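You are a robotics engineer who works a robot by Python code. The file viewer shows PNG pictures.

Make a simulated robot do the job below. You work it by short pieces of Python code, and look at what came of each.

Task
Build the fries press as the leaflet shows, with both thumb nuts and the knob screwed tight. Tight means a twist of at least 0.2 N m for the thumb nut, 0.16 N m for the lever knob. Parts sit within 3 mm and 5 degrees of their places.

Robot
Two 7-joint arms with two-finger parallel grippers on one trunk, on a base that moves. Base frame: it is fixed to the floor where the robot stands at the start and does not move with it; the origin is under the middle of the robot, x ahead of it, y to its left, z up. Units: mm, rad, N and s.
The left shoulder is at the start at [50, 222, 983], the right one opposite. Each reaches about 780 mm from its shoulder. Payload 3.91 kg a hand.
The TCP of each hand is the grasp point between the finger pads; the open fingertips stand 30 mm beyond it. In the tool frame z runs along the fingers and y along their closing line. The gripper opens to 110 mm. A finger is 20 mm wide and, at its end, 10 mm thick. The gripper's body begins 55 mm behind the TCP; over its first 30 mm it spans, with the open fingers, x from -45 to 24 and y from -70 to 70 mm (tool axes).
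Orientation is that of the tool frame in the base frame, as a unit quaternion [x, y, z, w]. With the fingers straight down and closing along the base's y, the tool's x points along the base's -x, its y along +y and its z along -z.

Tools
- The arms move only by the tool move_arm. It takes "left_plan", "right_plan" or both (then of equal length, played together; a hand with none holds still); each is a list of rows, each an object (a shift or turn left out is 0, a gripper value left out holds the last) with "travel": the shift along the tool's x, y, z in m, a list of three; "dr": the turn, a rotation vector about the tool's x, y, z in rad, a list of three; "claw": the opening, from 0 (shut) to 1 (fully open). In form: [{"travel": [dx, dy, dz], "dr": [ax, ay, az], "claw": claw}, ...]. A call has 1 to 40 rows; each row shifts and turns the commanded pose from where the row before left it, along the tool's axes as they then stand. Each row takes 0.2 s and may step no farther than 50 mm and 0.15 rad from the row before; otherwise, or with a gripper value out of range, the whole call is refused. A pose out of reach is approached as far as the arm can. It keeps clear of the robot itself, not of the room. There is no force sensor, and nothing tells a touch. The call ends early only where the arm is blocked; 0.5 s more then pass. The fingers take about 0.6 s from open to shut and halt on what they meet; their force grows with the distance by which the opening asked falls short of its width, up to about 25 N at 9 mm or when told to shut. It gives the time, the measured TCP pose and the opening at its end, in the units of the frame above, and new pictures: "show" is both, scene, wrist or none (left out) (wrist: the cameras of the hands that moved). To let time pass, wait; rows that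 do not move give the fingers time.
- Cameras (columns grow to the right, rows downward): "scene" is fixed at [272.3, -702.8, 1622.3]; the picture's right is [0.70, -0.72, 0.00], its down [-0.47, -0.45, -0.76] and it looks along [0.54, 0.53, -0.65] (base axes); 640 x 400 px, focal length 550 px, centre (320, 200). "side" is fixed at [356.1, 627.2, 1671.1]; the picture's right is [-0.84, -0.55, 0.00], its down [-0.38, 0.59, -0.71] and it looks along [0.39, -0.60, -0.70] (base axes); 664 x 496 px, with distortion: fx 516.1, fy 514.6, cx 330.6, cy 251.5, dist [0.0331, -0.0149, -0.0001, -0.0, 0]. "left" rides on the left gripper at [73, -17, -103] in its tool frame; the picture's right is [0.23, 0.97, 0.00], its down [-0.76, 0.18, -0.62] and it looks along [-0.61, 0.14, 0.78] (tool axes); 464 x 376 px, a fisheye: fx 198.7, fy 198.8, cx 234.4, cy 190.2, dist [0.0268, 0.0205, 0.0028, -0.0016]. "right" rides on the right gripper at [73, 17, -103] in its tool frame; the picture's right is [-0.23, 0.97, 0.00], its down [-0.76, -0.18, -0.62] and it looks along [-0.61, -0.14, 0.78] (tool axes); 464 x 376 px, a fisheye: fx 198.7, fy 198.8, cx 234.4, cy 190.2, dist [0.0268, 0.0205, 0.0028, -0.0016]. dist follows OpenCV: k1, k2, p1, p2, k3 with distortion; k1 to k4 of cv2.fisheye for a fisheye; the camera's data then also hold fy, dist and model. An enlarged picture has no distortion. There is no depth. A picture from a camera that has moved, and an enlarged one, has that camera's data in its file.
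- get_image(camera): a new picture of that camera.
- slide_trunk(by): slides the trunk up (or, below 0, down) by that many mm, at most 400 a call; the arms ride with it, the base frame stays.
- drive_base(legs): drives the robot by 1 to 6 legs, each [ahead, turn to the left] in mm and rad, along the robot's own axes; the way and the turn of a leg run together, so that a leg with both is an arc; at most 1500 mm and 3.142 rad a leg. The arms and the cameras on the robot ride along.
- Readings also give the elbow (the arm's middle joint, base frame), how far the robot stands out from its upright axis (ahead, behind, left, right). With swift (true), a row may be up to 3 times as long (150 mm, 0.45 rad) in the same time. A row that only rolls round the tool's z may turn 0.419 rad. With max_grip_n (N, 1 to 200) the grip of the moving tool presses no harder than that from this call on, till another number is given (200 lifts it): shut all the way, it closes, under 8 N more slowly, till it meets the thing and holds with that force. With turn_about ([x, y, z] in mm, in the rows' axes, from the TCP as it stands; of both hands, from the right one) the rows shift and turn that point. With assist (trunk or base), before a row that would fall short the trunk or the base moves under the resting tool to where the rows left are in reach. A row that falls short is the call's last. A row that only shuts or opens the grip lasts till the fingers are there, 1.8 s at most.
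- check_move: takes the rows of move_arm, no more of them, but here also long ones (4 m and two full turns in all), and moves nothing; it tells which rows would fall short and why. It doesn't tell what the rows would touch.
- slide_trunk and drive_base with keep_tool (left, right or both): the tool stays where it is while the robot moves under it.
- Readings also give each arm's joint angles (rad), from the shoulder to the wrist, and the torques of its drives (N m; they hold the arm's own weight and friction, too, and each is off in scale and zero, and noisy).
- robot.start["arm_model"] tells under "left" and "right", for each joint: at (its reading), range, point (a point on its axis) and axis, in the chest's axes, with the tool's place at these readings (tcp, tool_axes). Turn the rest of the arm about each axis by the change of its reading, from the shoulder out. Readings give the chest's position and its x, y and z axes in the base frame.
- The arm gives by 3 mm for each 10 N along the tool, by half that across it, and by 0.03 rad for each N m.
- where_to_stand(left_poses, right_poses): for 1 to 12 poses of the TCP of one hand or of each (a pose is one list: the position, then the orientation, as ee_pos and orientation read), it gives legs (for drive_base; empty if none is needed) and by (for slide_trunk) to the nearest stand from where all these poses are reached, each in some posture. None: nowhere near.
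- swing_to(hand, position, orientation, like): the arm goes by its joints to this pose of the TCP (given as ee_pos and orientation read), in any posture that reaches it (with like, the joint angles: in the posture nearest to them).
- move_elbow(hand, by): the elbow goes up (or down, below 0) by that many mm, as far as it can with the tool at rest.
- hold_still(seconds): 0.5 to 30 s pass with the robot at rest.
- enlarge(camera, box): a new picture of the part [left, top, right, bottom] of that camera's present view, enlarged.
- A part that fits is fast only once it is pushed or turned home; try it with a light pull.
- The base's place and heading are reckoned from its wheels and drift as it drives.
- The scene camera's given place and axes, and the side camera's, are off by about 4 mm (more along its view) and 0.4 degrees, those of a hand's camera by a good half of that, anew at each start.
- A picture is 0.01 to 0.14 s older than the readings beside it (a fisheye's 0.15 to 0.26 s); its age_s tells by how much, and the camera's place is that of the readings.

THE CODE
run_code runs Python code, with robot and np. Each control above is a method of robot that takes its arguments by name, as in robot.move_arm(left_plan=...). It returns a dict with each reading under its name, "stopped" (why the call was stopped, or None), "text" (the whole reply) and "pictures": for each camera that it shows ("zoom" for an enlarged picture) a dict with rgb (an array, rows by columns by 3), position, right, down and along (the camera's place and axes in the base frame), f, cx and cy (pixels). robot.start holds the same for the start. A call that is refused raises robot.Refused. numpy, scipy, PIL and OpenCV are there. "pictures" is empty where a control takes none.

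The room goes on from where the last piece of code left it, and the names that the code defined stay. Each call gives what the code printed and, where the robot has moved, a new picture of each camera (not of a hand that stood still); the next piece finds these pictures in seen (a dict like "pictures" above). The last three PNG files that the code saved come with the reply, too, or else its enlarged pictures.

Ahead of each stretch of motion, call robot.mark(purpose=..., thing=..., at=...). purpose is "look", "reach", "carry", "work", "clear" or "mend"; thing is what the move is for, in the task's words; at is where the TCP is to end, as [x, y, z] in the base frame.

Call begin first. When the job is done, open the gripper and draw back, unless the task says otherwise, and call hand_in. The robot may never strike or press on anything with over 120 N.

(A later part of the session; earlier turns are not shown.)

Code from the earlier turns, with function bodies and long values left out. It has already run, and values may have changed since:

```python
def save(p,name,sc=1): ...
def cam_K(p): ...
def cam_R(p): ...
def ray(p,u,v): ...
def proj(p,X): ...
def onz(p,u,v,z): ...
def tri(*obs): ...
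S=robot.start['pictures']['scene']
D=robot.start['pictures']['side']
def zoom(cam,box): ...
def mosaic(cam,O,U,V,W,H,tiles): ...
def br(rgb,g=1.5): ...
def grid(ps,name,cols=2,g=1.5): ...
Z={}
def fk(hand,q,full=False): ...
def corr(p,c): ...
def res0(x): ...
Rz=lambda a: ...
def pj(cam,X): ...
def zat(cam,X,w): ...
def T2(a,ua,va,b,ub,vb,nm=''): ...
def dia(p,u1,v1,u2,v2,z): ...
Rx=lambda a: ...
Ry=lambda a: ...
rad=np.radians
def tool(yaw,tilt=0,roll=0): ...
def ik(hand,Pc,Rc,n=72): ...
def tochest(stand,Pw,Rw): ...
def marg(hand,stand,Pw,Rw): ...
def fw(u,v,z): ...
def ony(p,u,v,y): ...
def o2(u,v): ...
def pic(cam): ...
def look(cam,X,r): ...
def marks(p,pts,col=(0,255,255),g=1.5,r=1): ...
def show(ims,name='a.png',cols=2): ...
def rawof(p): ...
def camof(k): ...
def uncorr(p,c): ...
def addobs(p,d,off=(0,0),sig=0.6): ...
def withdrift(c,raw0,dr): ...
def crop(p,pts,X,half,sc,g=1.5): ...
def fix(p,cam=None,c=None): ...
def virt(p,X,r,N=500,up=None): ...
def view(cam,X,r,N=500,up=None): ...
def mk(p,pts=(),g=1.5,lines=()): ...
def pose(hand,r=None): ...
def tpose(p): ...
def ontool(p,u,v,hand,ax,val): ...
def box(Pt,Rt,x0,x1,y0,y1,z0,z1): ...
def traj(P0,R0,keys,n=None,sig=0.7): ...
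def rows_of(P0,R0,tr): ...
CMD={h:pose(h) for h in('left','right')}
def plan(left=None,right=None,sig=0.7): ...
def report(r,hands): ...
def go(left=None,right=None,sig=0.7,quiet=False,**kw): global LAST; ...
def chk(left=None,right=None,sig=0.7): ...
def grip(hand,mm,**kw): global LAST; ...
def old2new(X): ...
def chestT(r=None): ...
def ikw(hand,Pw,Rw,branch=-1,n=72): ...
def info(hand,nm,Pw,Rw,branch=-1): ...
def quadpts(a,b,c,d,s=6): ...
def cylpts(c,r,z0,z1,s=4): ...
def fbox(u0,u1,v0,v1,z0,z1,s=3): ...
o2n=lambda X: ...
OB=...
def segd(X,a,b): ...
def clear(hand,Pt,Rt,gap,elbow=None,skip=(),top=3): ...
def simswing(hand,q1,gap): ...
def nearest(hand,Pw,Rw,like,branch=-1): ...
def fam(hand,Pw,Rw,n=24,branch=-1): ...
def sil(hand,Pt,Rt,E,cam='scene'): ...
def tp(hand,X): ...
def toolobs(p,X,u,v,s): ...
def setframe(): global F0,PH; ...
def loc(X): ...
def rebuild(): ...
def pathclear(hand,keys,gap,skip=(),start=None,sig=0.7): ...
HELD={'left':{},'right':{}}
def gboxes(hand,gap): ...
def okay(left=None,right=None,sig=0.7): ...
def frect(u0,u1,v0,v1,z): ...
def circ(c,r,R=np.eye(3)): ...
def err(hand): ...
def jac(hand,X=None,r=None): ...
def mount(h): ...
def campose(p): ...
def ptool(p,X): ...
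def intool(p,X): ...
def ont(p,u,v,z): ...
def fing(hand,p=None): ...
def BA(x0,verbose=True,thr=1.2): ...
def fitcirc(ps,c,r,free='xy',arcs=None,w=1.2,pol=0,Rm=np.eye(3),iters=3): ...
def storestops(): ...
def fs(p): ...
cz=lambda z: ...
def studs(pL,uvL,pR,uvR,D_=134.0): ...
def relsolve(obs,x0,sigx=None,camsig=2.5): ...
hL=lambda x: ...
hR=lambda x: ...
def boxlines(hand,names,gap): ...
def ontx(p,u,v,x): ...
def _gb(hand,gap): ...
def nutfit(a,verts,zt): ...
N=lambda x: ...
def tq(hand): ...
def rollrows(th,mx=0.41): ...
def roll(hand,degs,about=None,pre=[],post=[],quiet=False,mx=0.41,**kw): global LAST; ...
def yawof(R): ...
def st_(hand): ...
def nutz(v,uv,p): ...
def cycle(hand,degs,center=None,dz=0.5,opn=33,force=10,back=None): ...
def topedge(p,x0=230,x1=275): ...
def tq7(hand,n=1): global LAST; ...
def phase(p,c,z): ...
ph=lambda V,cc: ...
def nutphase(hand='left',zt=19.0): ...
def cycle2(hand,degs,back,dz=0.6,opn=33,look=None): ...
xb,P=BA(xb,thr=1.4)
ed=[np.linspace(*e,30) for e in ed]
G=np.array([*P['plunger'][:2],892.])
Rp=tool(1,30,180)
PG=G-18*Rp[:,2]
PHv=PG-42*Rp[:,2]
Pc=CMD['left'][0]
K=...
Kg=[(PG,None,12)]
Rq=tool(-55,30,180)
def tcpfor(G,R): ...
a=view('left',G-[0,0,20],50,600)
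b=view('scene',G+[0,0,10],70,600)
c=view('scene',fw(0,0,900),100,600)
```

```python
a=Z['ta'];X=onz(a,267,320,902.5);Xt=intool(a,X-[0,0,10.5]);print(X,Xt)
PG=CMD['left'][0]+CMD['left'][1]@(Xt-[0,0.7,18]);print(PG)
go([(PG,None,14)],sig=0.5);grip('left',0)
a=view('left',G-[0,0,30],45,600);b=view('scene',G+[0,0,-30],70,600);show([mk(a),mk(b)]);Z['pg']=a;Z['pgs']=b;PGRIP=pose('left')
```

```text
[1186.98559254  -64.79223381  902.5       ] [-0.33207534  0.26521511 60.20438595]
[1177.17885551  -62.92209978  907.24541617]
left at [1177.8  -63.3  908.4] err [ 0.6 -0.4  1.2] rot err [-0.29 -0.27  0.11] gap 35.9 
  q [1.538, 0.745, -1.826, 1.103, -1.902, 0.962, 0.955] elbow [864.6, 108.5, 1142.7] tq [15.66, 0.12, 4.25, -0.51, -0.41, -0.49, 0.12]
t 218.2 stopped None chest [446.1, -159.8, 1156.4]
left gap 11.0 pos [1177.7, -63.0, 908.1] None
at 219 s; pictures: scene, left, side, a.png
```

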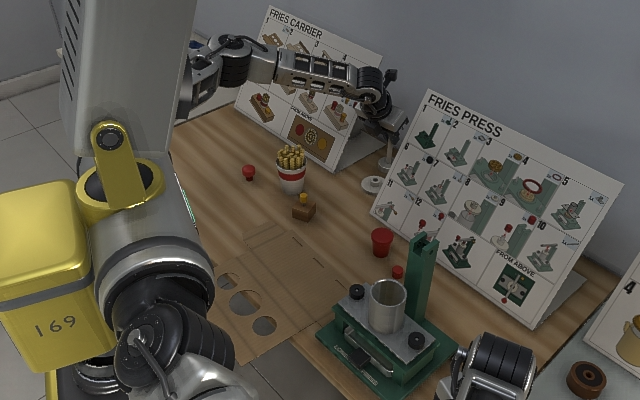

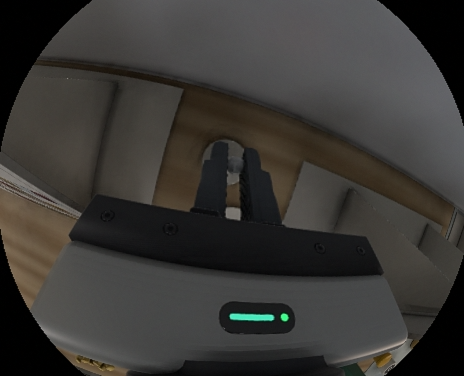

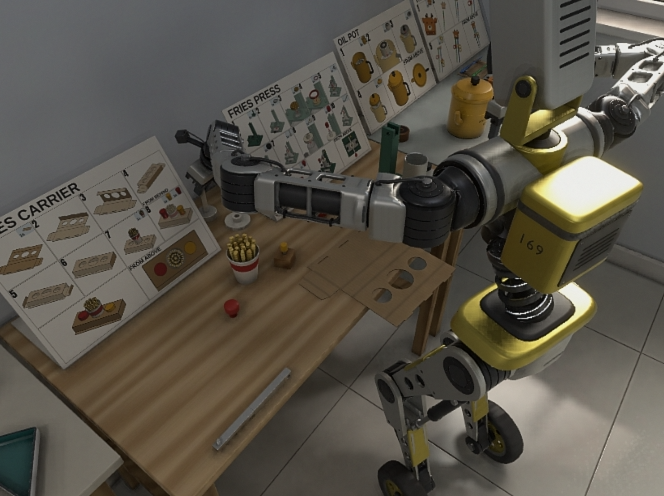

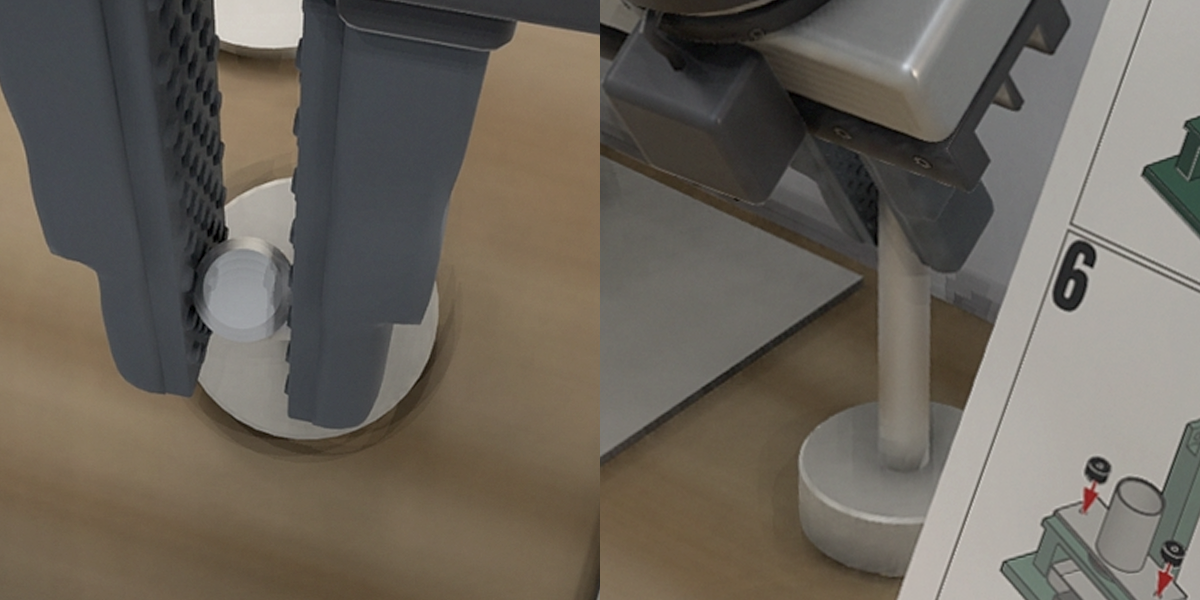

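```python
OB.pop('plunger');HELD['left']={'piston':([-67,-24,70],[-16,24,110]),'rod':([-42,-6,8],[6,6,80])}
Pc=CMD['left'][0];bv=-0.7
Kc=[(Pc+[0,0,38],None,20),(tcpfor([1100,-68,1005],Rp),None,44),(tcpfor([930,-150,1072],tool(-25,30,180)),tool(-25,30,180),44),(tcpfor([785,-300,1078],Rq),Rq,44),(tcpfor(fw(0,bv+5,1072),Rq),Rq,30),(tcpfor(fw(0,bv,1055),Rq),Rq,15)]
pathclear('left',Kc,11,skip=('table',))
if okay(Kc+[(tcpfor(fw(0,bv,970),Rq),Rq,30)]):
    robot.mark(purpose='carry',thing='plunger',at=tcpfor(fw(0,0,970),Rq).tolist())
    go(Kc)
    a=view('left',fw(0,0,960),45,600);b=view('scene',fw(0,0,985),70,600);c=view('side',fw(0,0,985),70,600)
    show([mk(a),mk(b),mk(c)],cols=3);Z['ta'],Z['tb'],Z['tc']=a,b,c
```

```text
clear: [((-5.6, 'piston', 19), 'barrel'), ((15.8, 'body', 0), 'carrier'), ((18.6, 'piston', 16), 'post'), ((18.7, 'piston', 0), 'lid'), ((31.7, 'body', 0), 'press')]
23 rows: every row is in reach
left at [ 761.8 -379.5 1068.9] err [ 1.8  0.  -1.7] rot err [-0.03  0.01  0.38] gap 11.0 
  q [1.911, 0.178, -1.613, 1.955, -1.756, 1.293, 1.295] elbow [848.3, -48.9, 1256.9] tq [12.53, 0.86, 5.01, -1.56, -0.49, -0.28, 0.12]
t 223.2 stopped None chest [444.8, -158.8, 1159.0]
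at 223 s; pictures: scene, left, side, a.png
```

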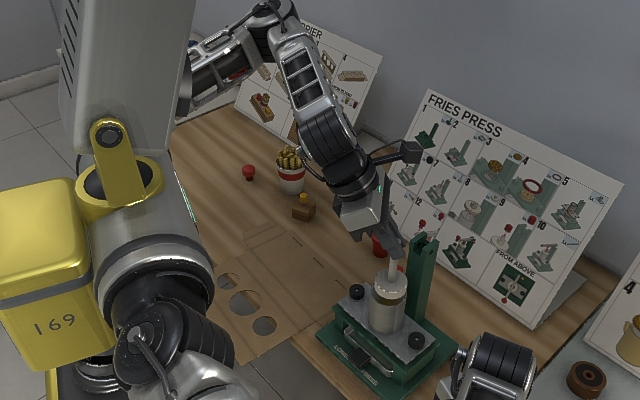

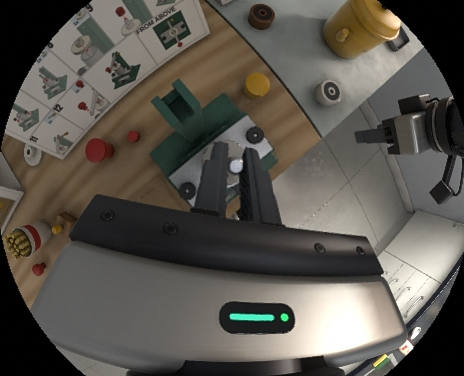

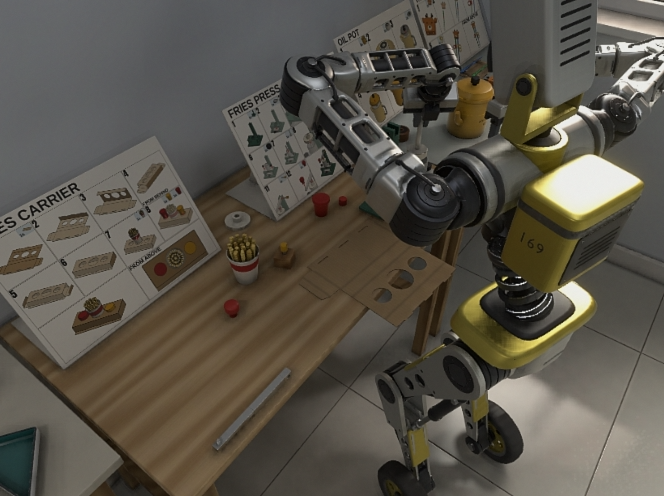

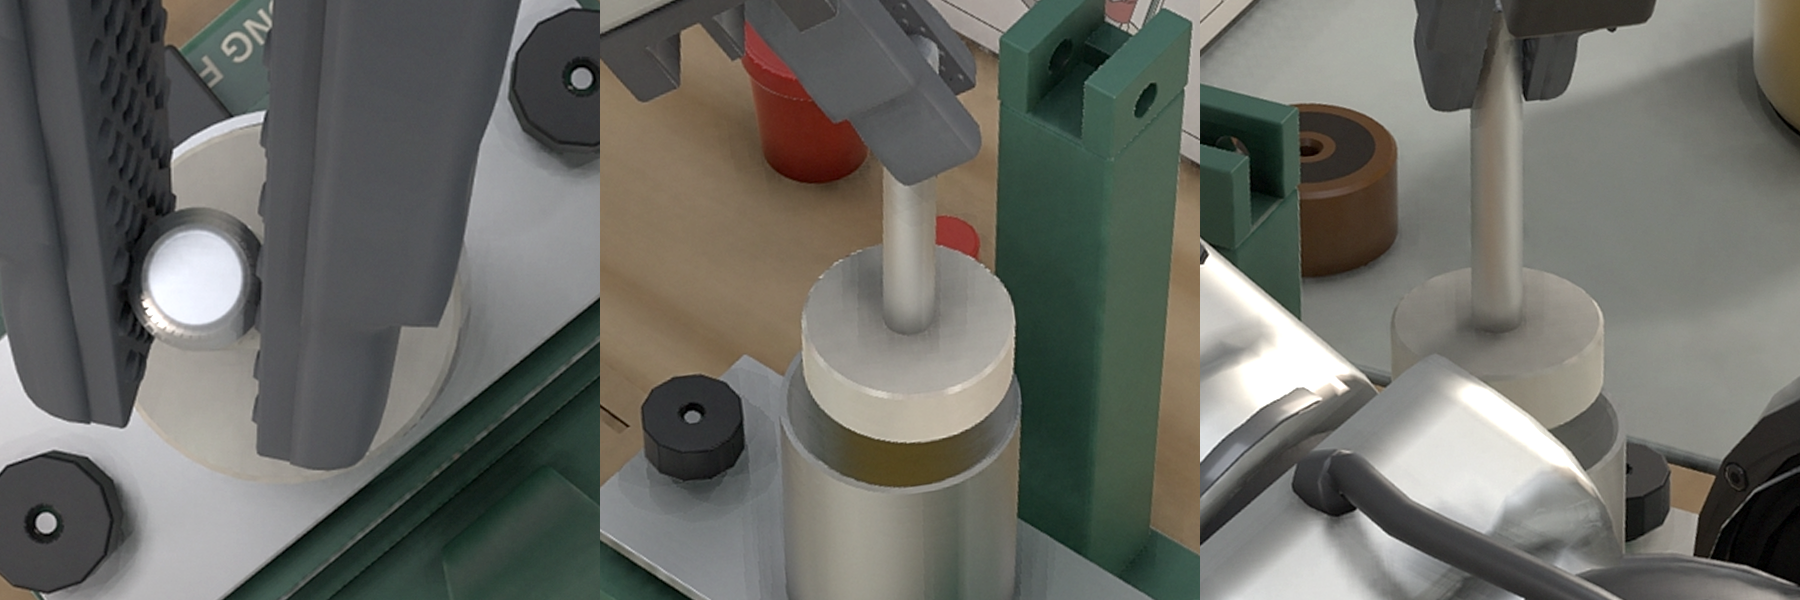

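```python
Pc=CMD['left'][0]+[-2.0,1.1,0];e0=err('left')[2]
go([(Pc+[0,0,-4],None,5),(Pc+[0,0,-17],None,6)],sig=0.4,quiet=True);st_('left')
if err('left')[2]-e0<2.5:
    go([(Pc+[0,0,-70],None,18),(Pc+[0,0,-83.5],None,7)],sig=0.5,quiet=True);st_('left')
a=view('left',fw(0,0,950),45,600);b=view('scene',fw(0,0,960),60,600);show([mk(a),mk(b)]);Z['ta'],Z['tb']=a,b
```

```text
t224.6 loc [  -5.6    7.5 1052.3] err [ 2.2  0.1 -1.3] yaw 125.3 lag 0.3 gap 11.0 q7 1.323 tq [12.46  1.31  4.98 -1.65 -0.51 -0.42  0.17]
t226.2 loc [ -6.2   6.1 988.1] err [ 1.5 -1.3  1. ] yaw 125.3 lag 0.3 gap 11.0 q7 1.414 tq [11.75  0.24  4.52 -1.55 -0.28 -0.25  0.07]
at 226 s; pictures: scene, left, side, a.png
```

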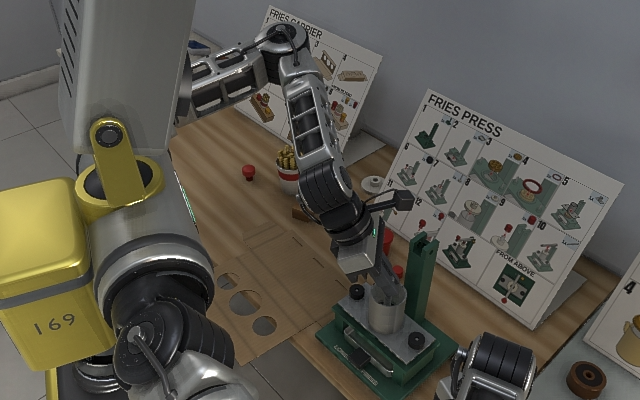

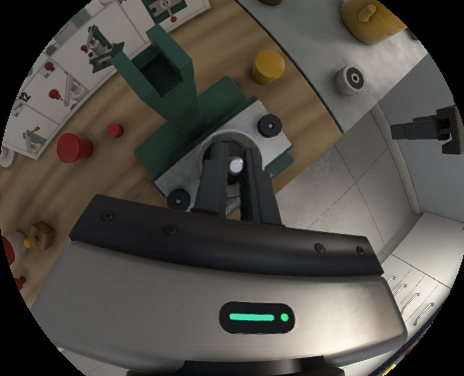

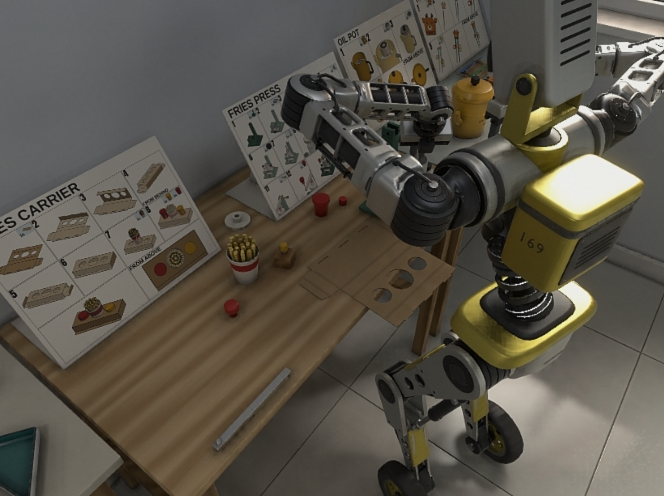

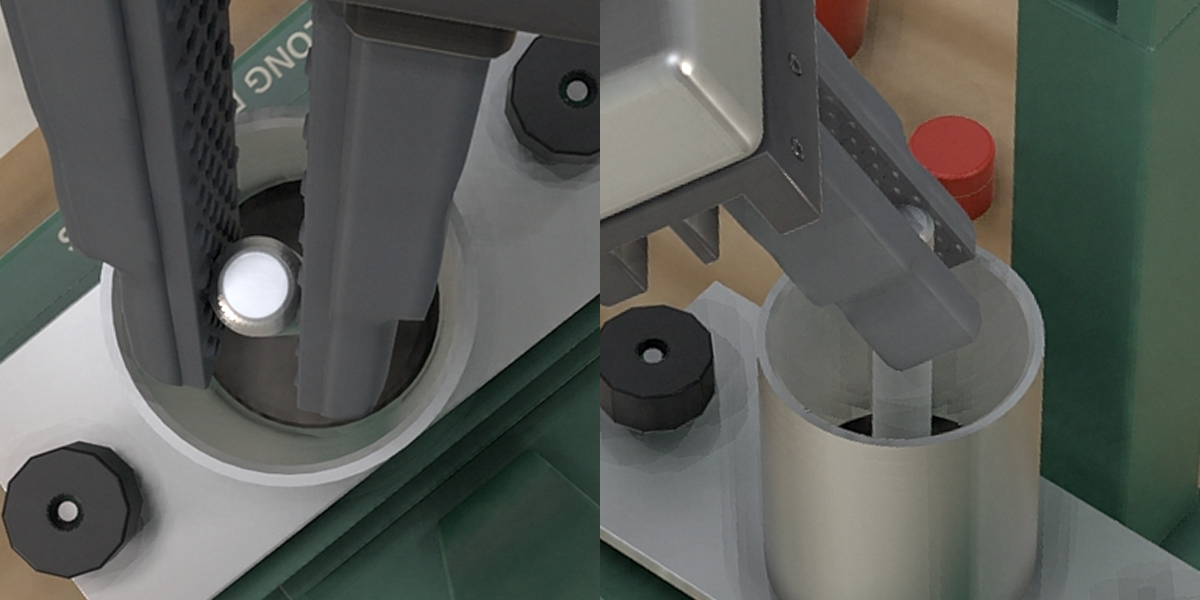

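```python
HELD['left']={};OB['rod']=cylpts(fw(0,-.7,0),6,949,982,3)
LC=np.array([*P['lid'][:2],0])
def lidtcp(R,t,c=LC,ztop=808.6):
    "TCP so that the lower fingertip corner is 1.2 mm above the disc and the hub's axis passes mid-pad"
    G_=np.array([c[0],c[1],ztop+1.2+10*np.sin(rad(t))+ (6*np.cos(rad(t)))]);return G_-24*R[:,2],G_
for t in(0,15,20,25,30):
    for yw in(0,-15,-30,-45):
        R=tool(yw,t,180);Pt,G_=lidtcp(R,t);Q,m,E=ikw('left',Pt,R,1);print(t,yw,G_[2].round(1),clear('left',Pt,R,42,skip=('lid','table'),top=2),m.max().round(2) if len(m) else None)
```

```text
0 0 815.8 [(4.3, 'press', 'body'), (35.6, 'pressfoot', 'f+')] 0.49
0 -15 815.8 [(5.5, 'press', 'body'), (35.0, 'pressfoot', 'f+')] 0.49
0 -30 815.8 [(1.7, 'press', 'body'), (34.9, 'pressfoot', 'f+')] 0.49
0 -45 815.8 [(3.6, 'press', 'body'), (37.1, 'pressfoot', 'f+')] 0.49
15 0 818.2 [(2.9, 'press', 'body'), (35.6, 'pressfoot', 'f+')] 0.87
15 -15 818.2 [(7.7, 'press', 'body'), (36.2, 'pressfoot', 'f+')] 0.9
15 -30 818.2 [(10.6, 'press', 'body'), (35.9, 'pressfoot', 'f+')] 0.89
15 -45 818.2 [(18.2, 'press', 'body'), (30.6, 'carrier', 'body')] 0.85
20 0 818.9 [(2.9, 'press', 'body'), (35.7, 'pressfoot', 'f+')] 0.87
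20 -15 818.9 [(8.7, 'press', 'body'), (36.8, 'pressfoot', 'f+')] 0.91
20 -30 818.9 [(13.0, 'press', 'body'), (36.4, 'pressfoot', 'f+')] 0.99
20 -45 818.9 [(24.2, 'press', 'body'), (27.4, 'carrier', 'body')] 0.93
25 0 819.5 [(2.9, 'press', 'body'), (35.8, 'pressfoot', 'f+')] 0.78
25 -15 819.5 [(9.2, 'press', 'body'), (37.3, 'pressfoot', 'f+')] 0.83
25 -30 819.5 [(17.5, 'press', 'body'), (36.4, 'carrier', 'body')] 0.94
25 -45 819.5 [(24.5, 'carrier', 'body'), (30.6, 'press', 'body')] 1.0
30 0 820.0 [(2.9, 'press', 'body'), (35.8, 'pressfoot', 'f+')] 0.67
30 -15 820.0 [(10.1, 'press', 'body'), (37.5, 'pressfoot', 'f+')] 0.72
30 -30 820.0 [(22.3, 'press', 'body'), (35.9, 'carrier', 'body')] 0.88
30 -45 820.0 [(21.8, 'carrier', 'body'), (36.6, 'press', 'body')] 1.06
at 226 s; pictures: none, as the robot has not moved
```

```python
robot.mark(purpose='clear',thing='plunger',at=(CMD['left'][0]+[-15,25,50]).tolist())
go([(CMD['left'][0]+[0,0,1.5],None,8)],sig=0.2,quiet=True);grip('left',28)
Rl_=tool(-45,20,180);LG,G_=lidtcp(Rl_,20);Pc,Rc=CMD['left']
K=[(Pc-45*Rc[:,2],None,25),([800,-260,1035],tool(-52,27,180),44,42),([970,-100,990],Rl_,44),(LG-95*Rl_[:,2],None,44),(LG-38*Rl_[:,2],None,25)]
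pathclear('left',K,28)
if okay(K+[(LG,None,30)]):
    robot.mark(purpose='reach',thing='lid',at=LG.tolist())
    go(K)
    a=view('left',P['lid'],42,600);b=view('scene',fw(0,0,955),55,600);c=view('side',fw(0,0,955),55,600);show([mk(a,[P['lid']]),mk(b),mk(c)],cols=3);Z['ta'],Z['tb'],Z['tc']=a,b,c
```

```text
left gap 27.8 pos [759.5, -379.6, 988.0] None
clear: [((7.1, 'f-', 0), 'rod'), ((12.6, 'f-', 0), 'barrel'), ((35.5, 'body', 17), 'carrier'), ((36.3, 'cam', 17), 'press'), ((36.5, 'f-', 17), 'lid')]
19 rows: every row is in reach
left at [1092.2  -74.1  876.6] err [ 1.2 -0.8 -0.5] rot err [ 0.03 -0.08  0.01] gap 41.7 
  q [1.534, 0.923, -1.847, 1.347, -1.541, 0.92, 0.044] elbow [843.5, 158.5, 1140.2] tq [14.08, -0.21, 4.65, 0.04, 0.01, -0.59, 0.09]
t 231.0 stopped None chest [445.1, -158.4, 1152.4]
at 231 s; pictures: scene, left, side, a.png
```

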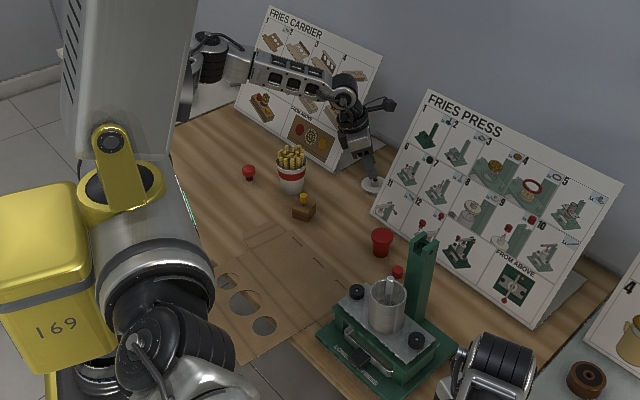

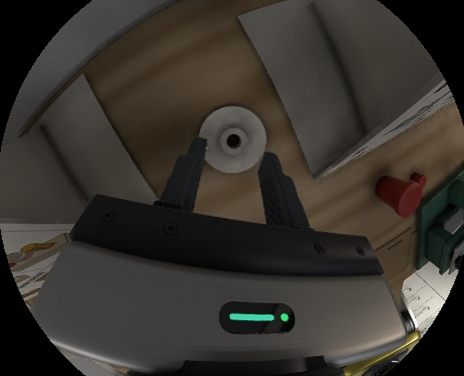

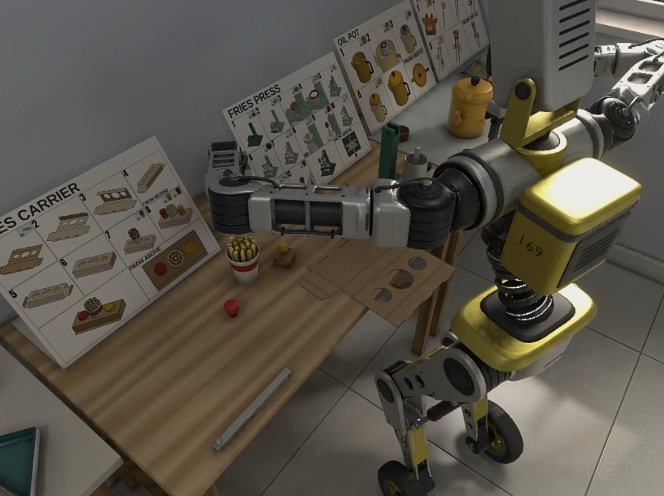

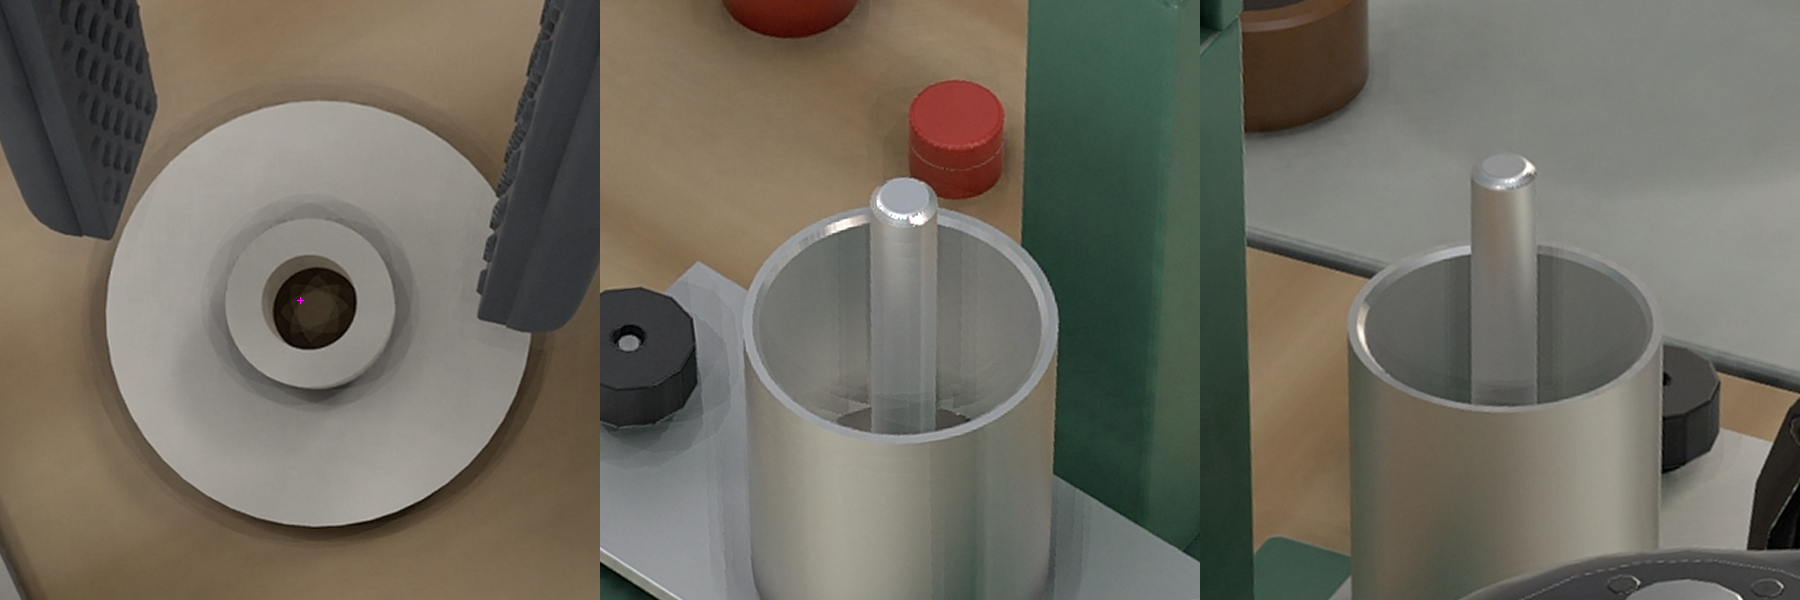

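```python
addobs(Z['tb'],{'rod':(304,195),'btop':(301,324)},sig=.25);addobs(Z['tc'],{'rod':(304,165),'btop':(305,327)},sig=.25)
ROD,e=tri((Z['tb'],304,195),(Z['tc'],304,165));BT,e2=tri((Z['tb'],301,324),(Z['tc'],305,327));print(loc(ROD),e,loc(BT),e2);Z['rods'],Z['rodd']=Z['tb'],Z['tc']
a=Z['ta'];X=onz(a,310,302,820.4);Xt=intool(a,X-[0,0,1.5]);print(X,Xt)
LG=CMD['left'][0]+CMD['left'][1]@(Xt-[0,0.7,24]);print(LG)
go([(LG,None,12)],sig=0.5);grip('left',0);LGRIP=pose('left');OB.pop('lid')
a=view('left',P['lid'],42,500);b=view('scene',P['lid'],50,500);show([mk(a),mk(b)]);Z['lg']=a
```

```text
[ -0.2  -0.9 984.1] [0.3, 0.3] [ -0.6  -0.6 949. ] [0.2, 0.2]
[1106.95947011  -87.23627128  820.4       ] [-2.10249434  0.85854865 60.98432911]
[1098.40982315  -80.93384205  841.64630308]
left at [1100.2  -82.9  841.6] err [ 1.8 -2.  -0. ] rot err [ 0.13 -0.12  0.02] gap 41.7 
  q [1.454, 0.857, -1.845, 1.251, -1.538, 0.852, 0.016] elbow [850.1, 141.6, 1124.1] tq [13.84, 0.41, 4.66, -0.65, 0.01, -0.66, 0.02]
t 232.5 stopped None chest [445.0, -158.4, 1152.4]
left gap 23.0 pos [1100.3, -82.8, 841.3] None
at 233 s; pictures: scene, left, side, a.png
```

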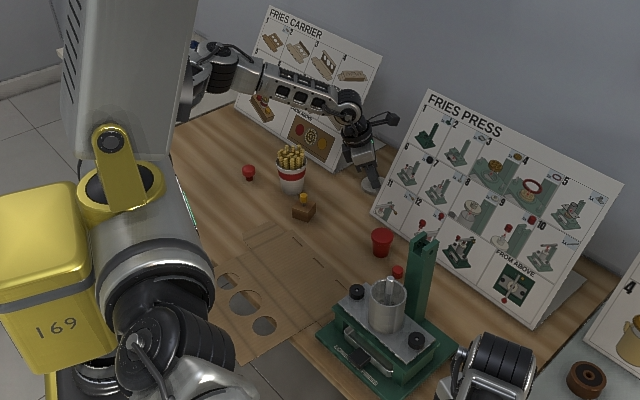

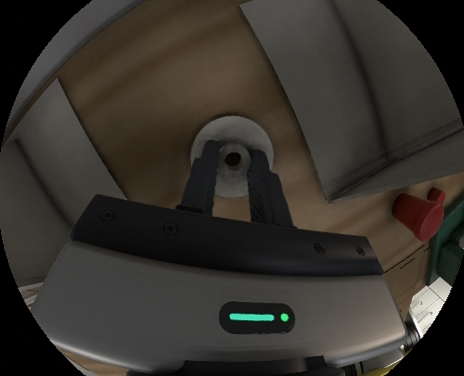

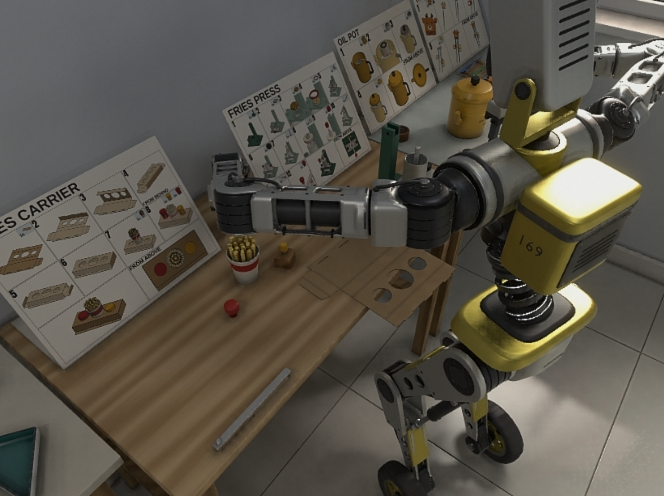

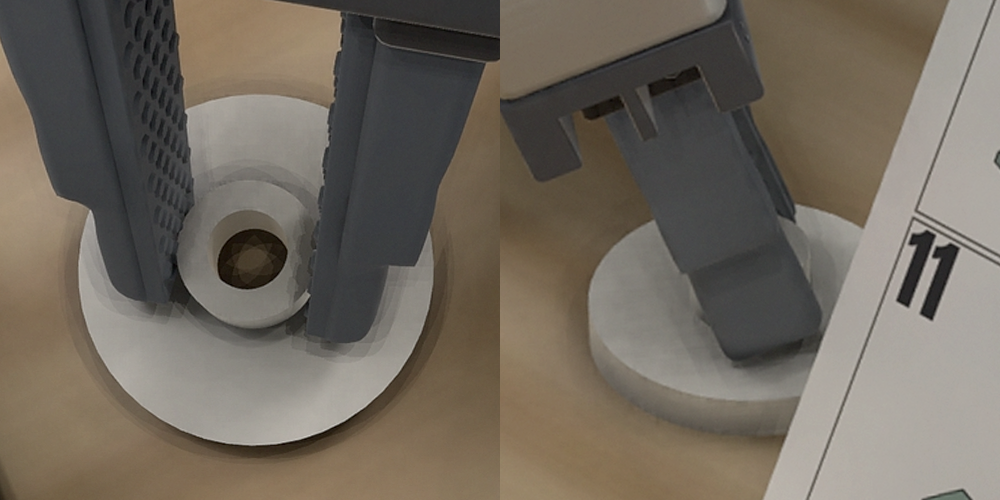

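```python
a=Z['lg'];Pt,Rt=campose(a);ht=intool(a,onz(a,248,249,820.4+Pt[2]-841.4))-[0,.7,0];print(ht)
HELD['left']={'lid':([-37,-33,22],[28,33,52])}
Rk=tool(-55,20,180);Pc=CMD['left'][0]
def tl(X,R=Rk): return np.array(X)-R@ht
K=[(Pc+[-4,4,45],None,22),(tl([1010,-85,950],Rl_),None,44),(tl([880,-210,1030]),Rk,44),(tl([780,-320,1040]),Rk,44),(tl([ROD[0]-1.5,ROD[1]+4,1032]),None,30),(tl([ROD[0]-1.5,ROD[1]+.5,1016]),None,15)]
pathclear('left',K,23,skip=('table',))
if okay(K):
    robot.mark(purpose='carry',thing='lid',at=tl([ROD[0],ROD[1],970]).tolist())
    go(K)
    a=view('left',[ROD[0],ROD[1],1000],24,600);b=view('scene',[ROD[0],ROD[1],995],50,600);c=view('side',[ROD[0],ROD[1],995],50,600);show([mk(a,g=2),mk(b),mk(c)],cols=3);Z['ta'],Z['tb'],Z['tc']=a,b,c
```

```text
[-0.38038257 -0.21250324 22.2094708 ]
clear: [((0.5, 'lid', 18), 'rod'), ((10.4, 'lid', 15), 'post'), ((19.7, 'lid', 3), 'press'), ((20.4, 'lid', 0), 'pressfoot'), ((26.0, 'lid', 18), 'barrel')]
19 rows: every row is in reach
left at [ 760.3 -381.  1035.6] err [ 1.2 -0.2 -1.4] rot err [-0.06 -0.08  0.21] gap 23.0 
  q [1.92, 0.117, -1.689, 1.833, -1.58, 1.269, 1.185] elbow [845.0, -66.8, 1252.2] tq [12.47, 0.82, 4.66, -1.84, -0.34, -0.44, 0.15]
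t 237.2 stopped None chest [444.8, -159.5, 1153.7]
at 237 s; pictures: scene, left, side, a.png
```

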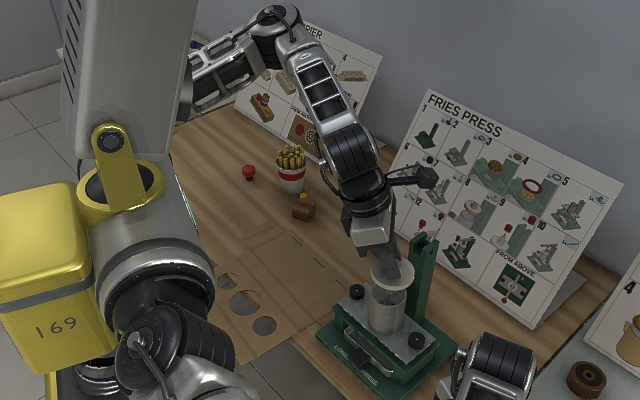

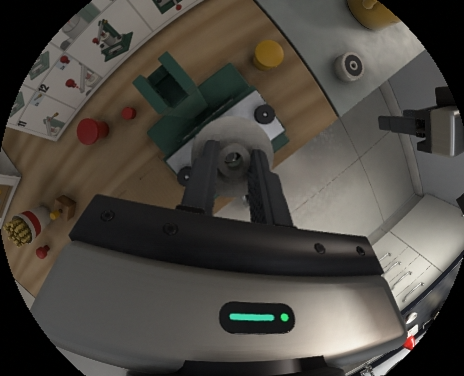

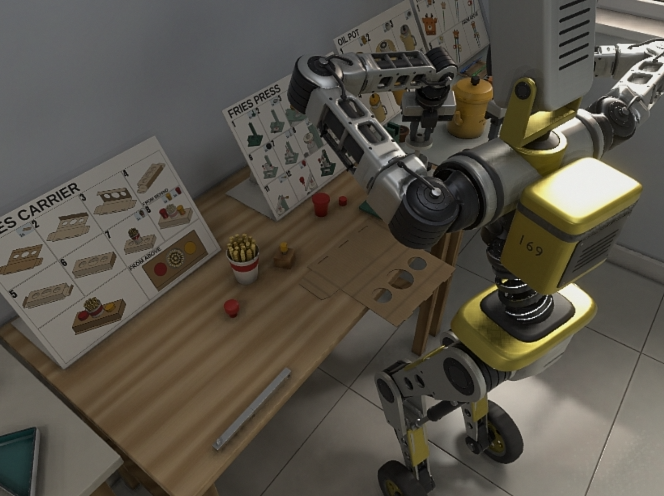

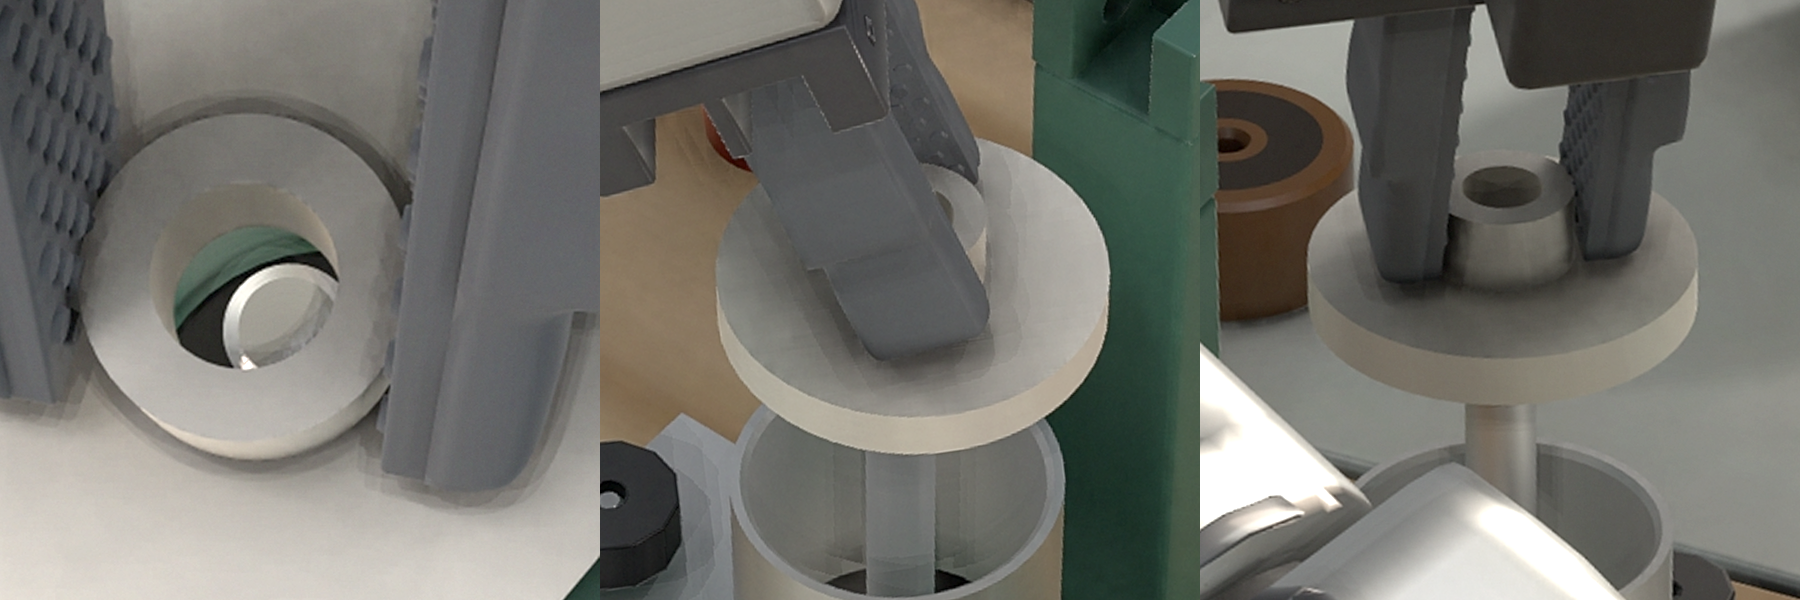

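```python
Pc=CMD['left'][0]+[-0.6,2.1,0];e0=err('left')[2]
go([(Pc+[0,0,-3],None,4),(Pc+[0,0,-14.5],None,5)],sig=0.4,quiet=True);st_('left')
if err('left')[2]-e0<2.2:
    go([(Pc+[0,0,-36],None,12),(Pc+[0,0,-46.5],None,6)],sig=0.5,quiet=True);st_('left')
a=view('left',[ROD[0],ROD[1],970],30,600);b=view('scene',[ROD[0],ROD[1],960],50,600);c=view('side',[ROD[0],ROD[1],960],50,600);show([mk(a,g=2),mk(b),mk(c)],cols=3);Z['ta'],Z['tb'],Z['tc']=a,b,c
```

```text
t238.5 loc [  -5.7    6.3 1020. ] err [ 1.5 -0.8 -2.5] yaw 125.1 lag 0.1 gap 23.0 q7 1.208 tq [12.47  0.87  4.68 -1.44 -0.35 -0.34  0.07]
t240.2 loc [ -5.8   5.8 989.4] err [ 1.3 -1.3 -1.1] yaw 125.1 lag 0.1 gap 23.0 q7 1.243 tq [12.76  1.55  5.04 -1.62 -0.43 -0.27  0.05]
at 240 s; pictures: scene, left, side, a.png
```

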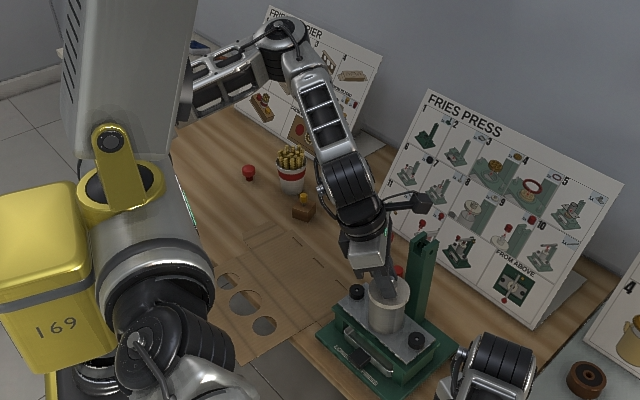

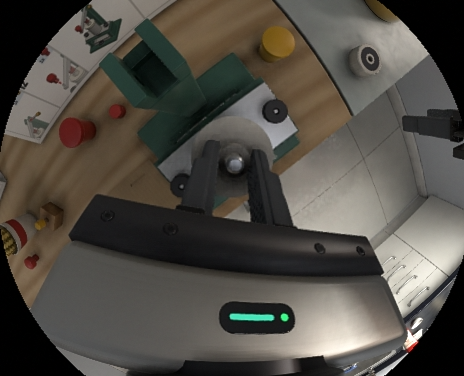

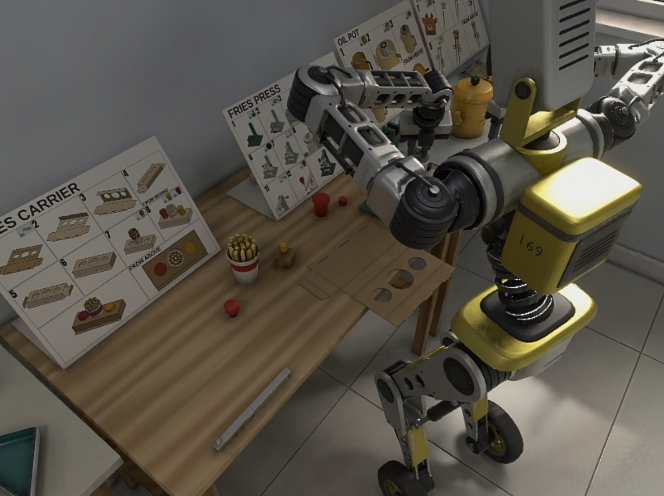

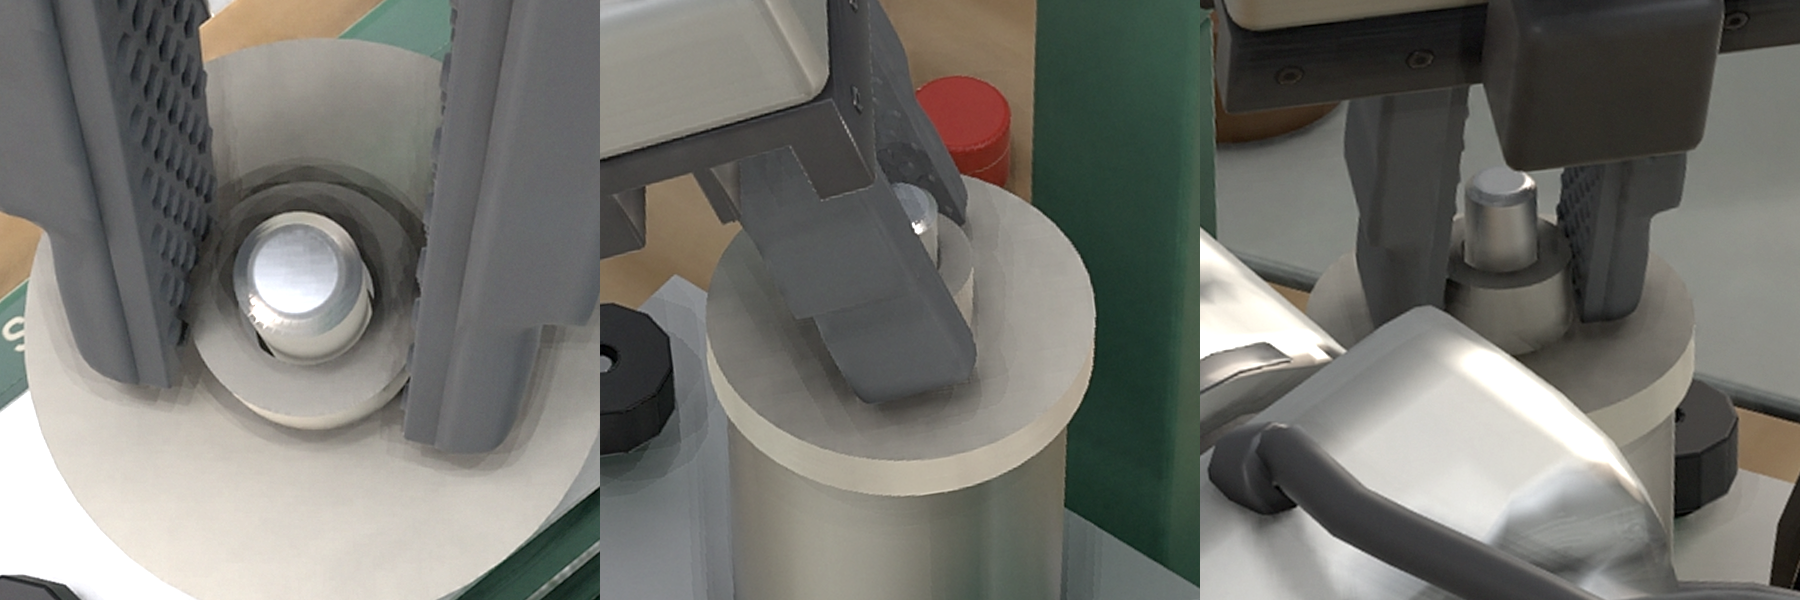

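```python
for i in range(3):
    go([(CMD['left'][0]+[0,0,-3],None,4)],sig=0.2,quiet=True);st_('left')
    if err('left')[2]>0.6: break
c=view('side',[ROD[0],ROD[1],960],50,600);b=view('scene',[ROD[0],ROD[1],960],50,600);show([mk(b),mk(c)])
```

```text
t240.9 loc [ -4.8   6.1 987.4] err [ 2.4 -1.1 -0.1] yaw 125.1 lag 0.1 gap 23.0 q7 1.246 tq [12.64  0.59  4.35 -1.66 -0.37 -0.25  0.2 ]
t241.5 loc [ -5.8   5.9 986.6] err [ 1.3 -1.2  2.1] yaw 125.1 lag 0.1 gap 23.0 q7 1.25 tq [11.05  0.26  3.18 -1.19 -0.15 -0.33  0.14]
at 242 s; pictures: scene, left, side, a.png
```

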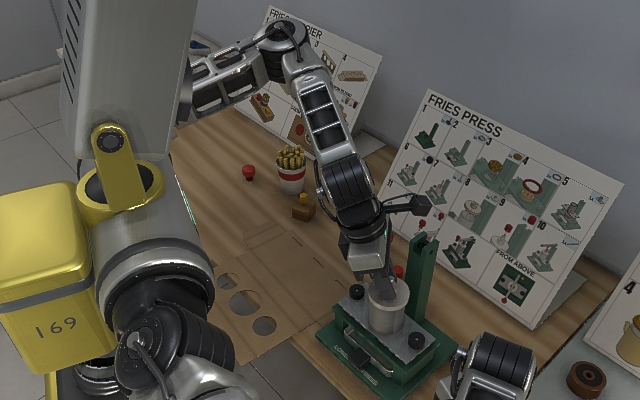

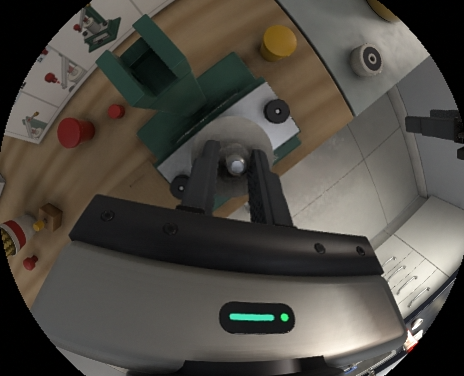

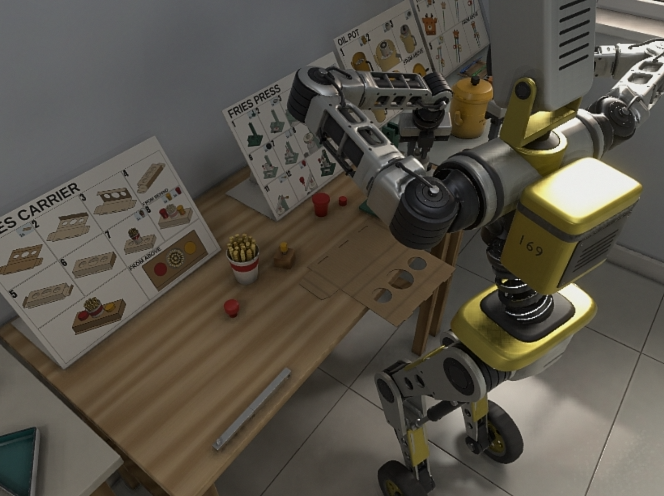

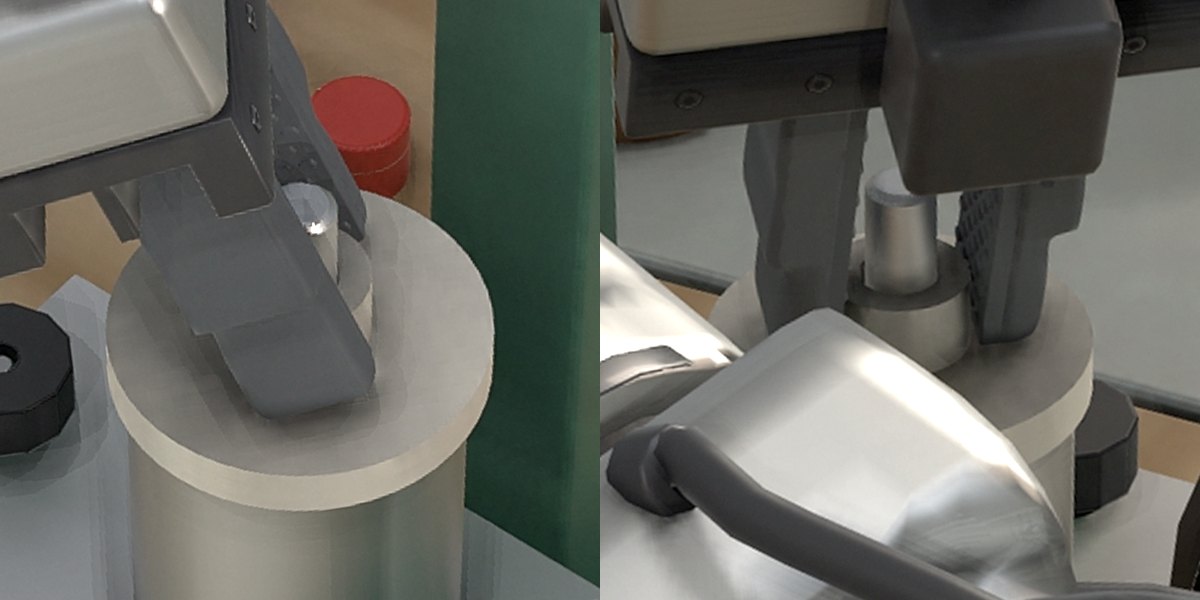

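```python
robot.mark(purpose='clear',thing='lid',at=(CMD['left'][0]+[-10,15,50]).tolist())
go([(CMD['left'][0]+[0,0,3],None,8)],sig=0.2,quiet=True);grip('left',38);HELD['left']={}
OB['lidon']=np.concatenate([cylpts(fw(0,-.7,0),32.5,945,954.5,3),cylpts(fw(0,-.7,0),12,954,966.5,3)])
Pc,Rc=CMD['left'];CP=P['cap']
K=[(Pc+[-6,9,42],None,22),([800,-300,1035],tool(-55,10,180),40),([895,-290,985],tool(125),44),([CP[0],CP[1],915],None,44),([CP[0],CP[1],873],None,25)]
pathclear('left',K+[([CP[0],CP[1],836],None,25)],38,skip=('table',))
if okay(K):
    robot.mark(purpose='reach',thing='cap',at=[CP[0],CP[1],836])
    go(K)
    a=view('left',CP,25,600);b=view('scene',[ROD[0],ROD[1],965],45,600);c=view('side',[ROD[0],ROD[1],965],45,600);show([mk(a,[CP]),mk(b),mk(c)],cols=3);Z['ta'],Z['tb'],Z['tc']=a,b,c
```

```text
left gap 38.1 pos [760.2, -378.5, 987.1] None
clear: [((6.0, 'f+', 0), 'lidon'), ((8.0, 'f-', 12), 'cap'), ((11.0, 'f+', 0), 'barrel'), ((12.1, 'F-', 12), 'redcup'), ((12.5, 'f-', 0), 'rod')]
13 rows: every row is in reach
left at [ 922.1 -300.6  872.9] err [ 2.6 -0.6 -0.1] rot err [-0.   -0.26 -0.03] gap 38.1 
  q [1.587, 0.272, -1.897, 1.353, -1.489, 1.258, 0.503] elbow [871.5, -28.4, 1145.8] tq [15.44, 0.26, 4.7, -0.35, 0.01, -0.24, 0.12]
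t 246.0 stopped None chest [445.8, -159.1, 1150.2]
at 246 s; pictures: scene, left, side, a.png
```

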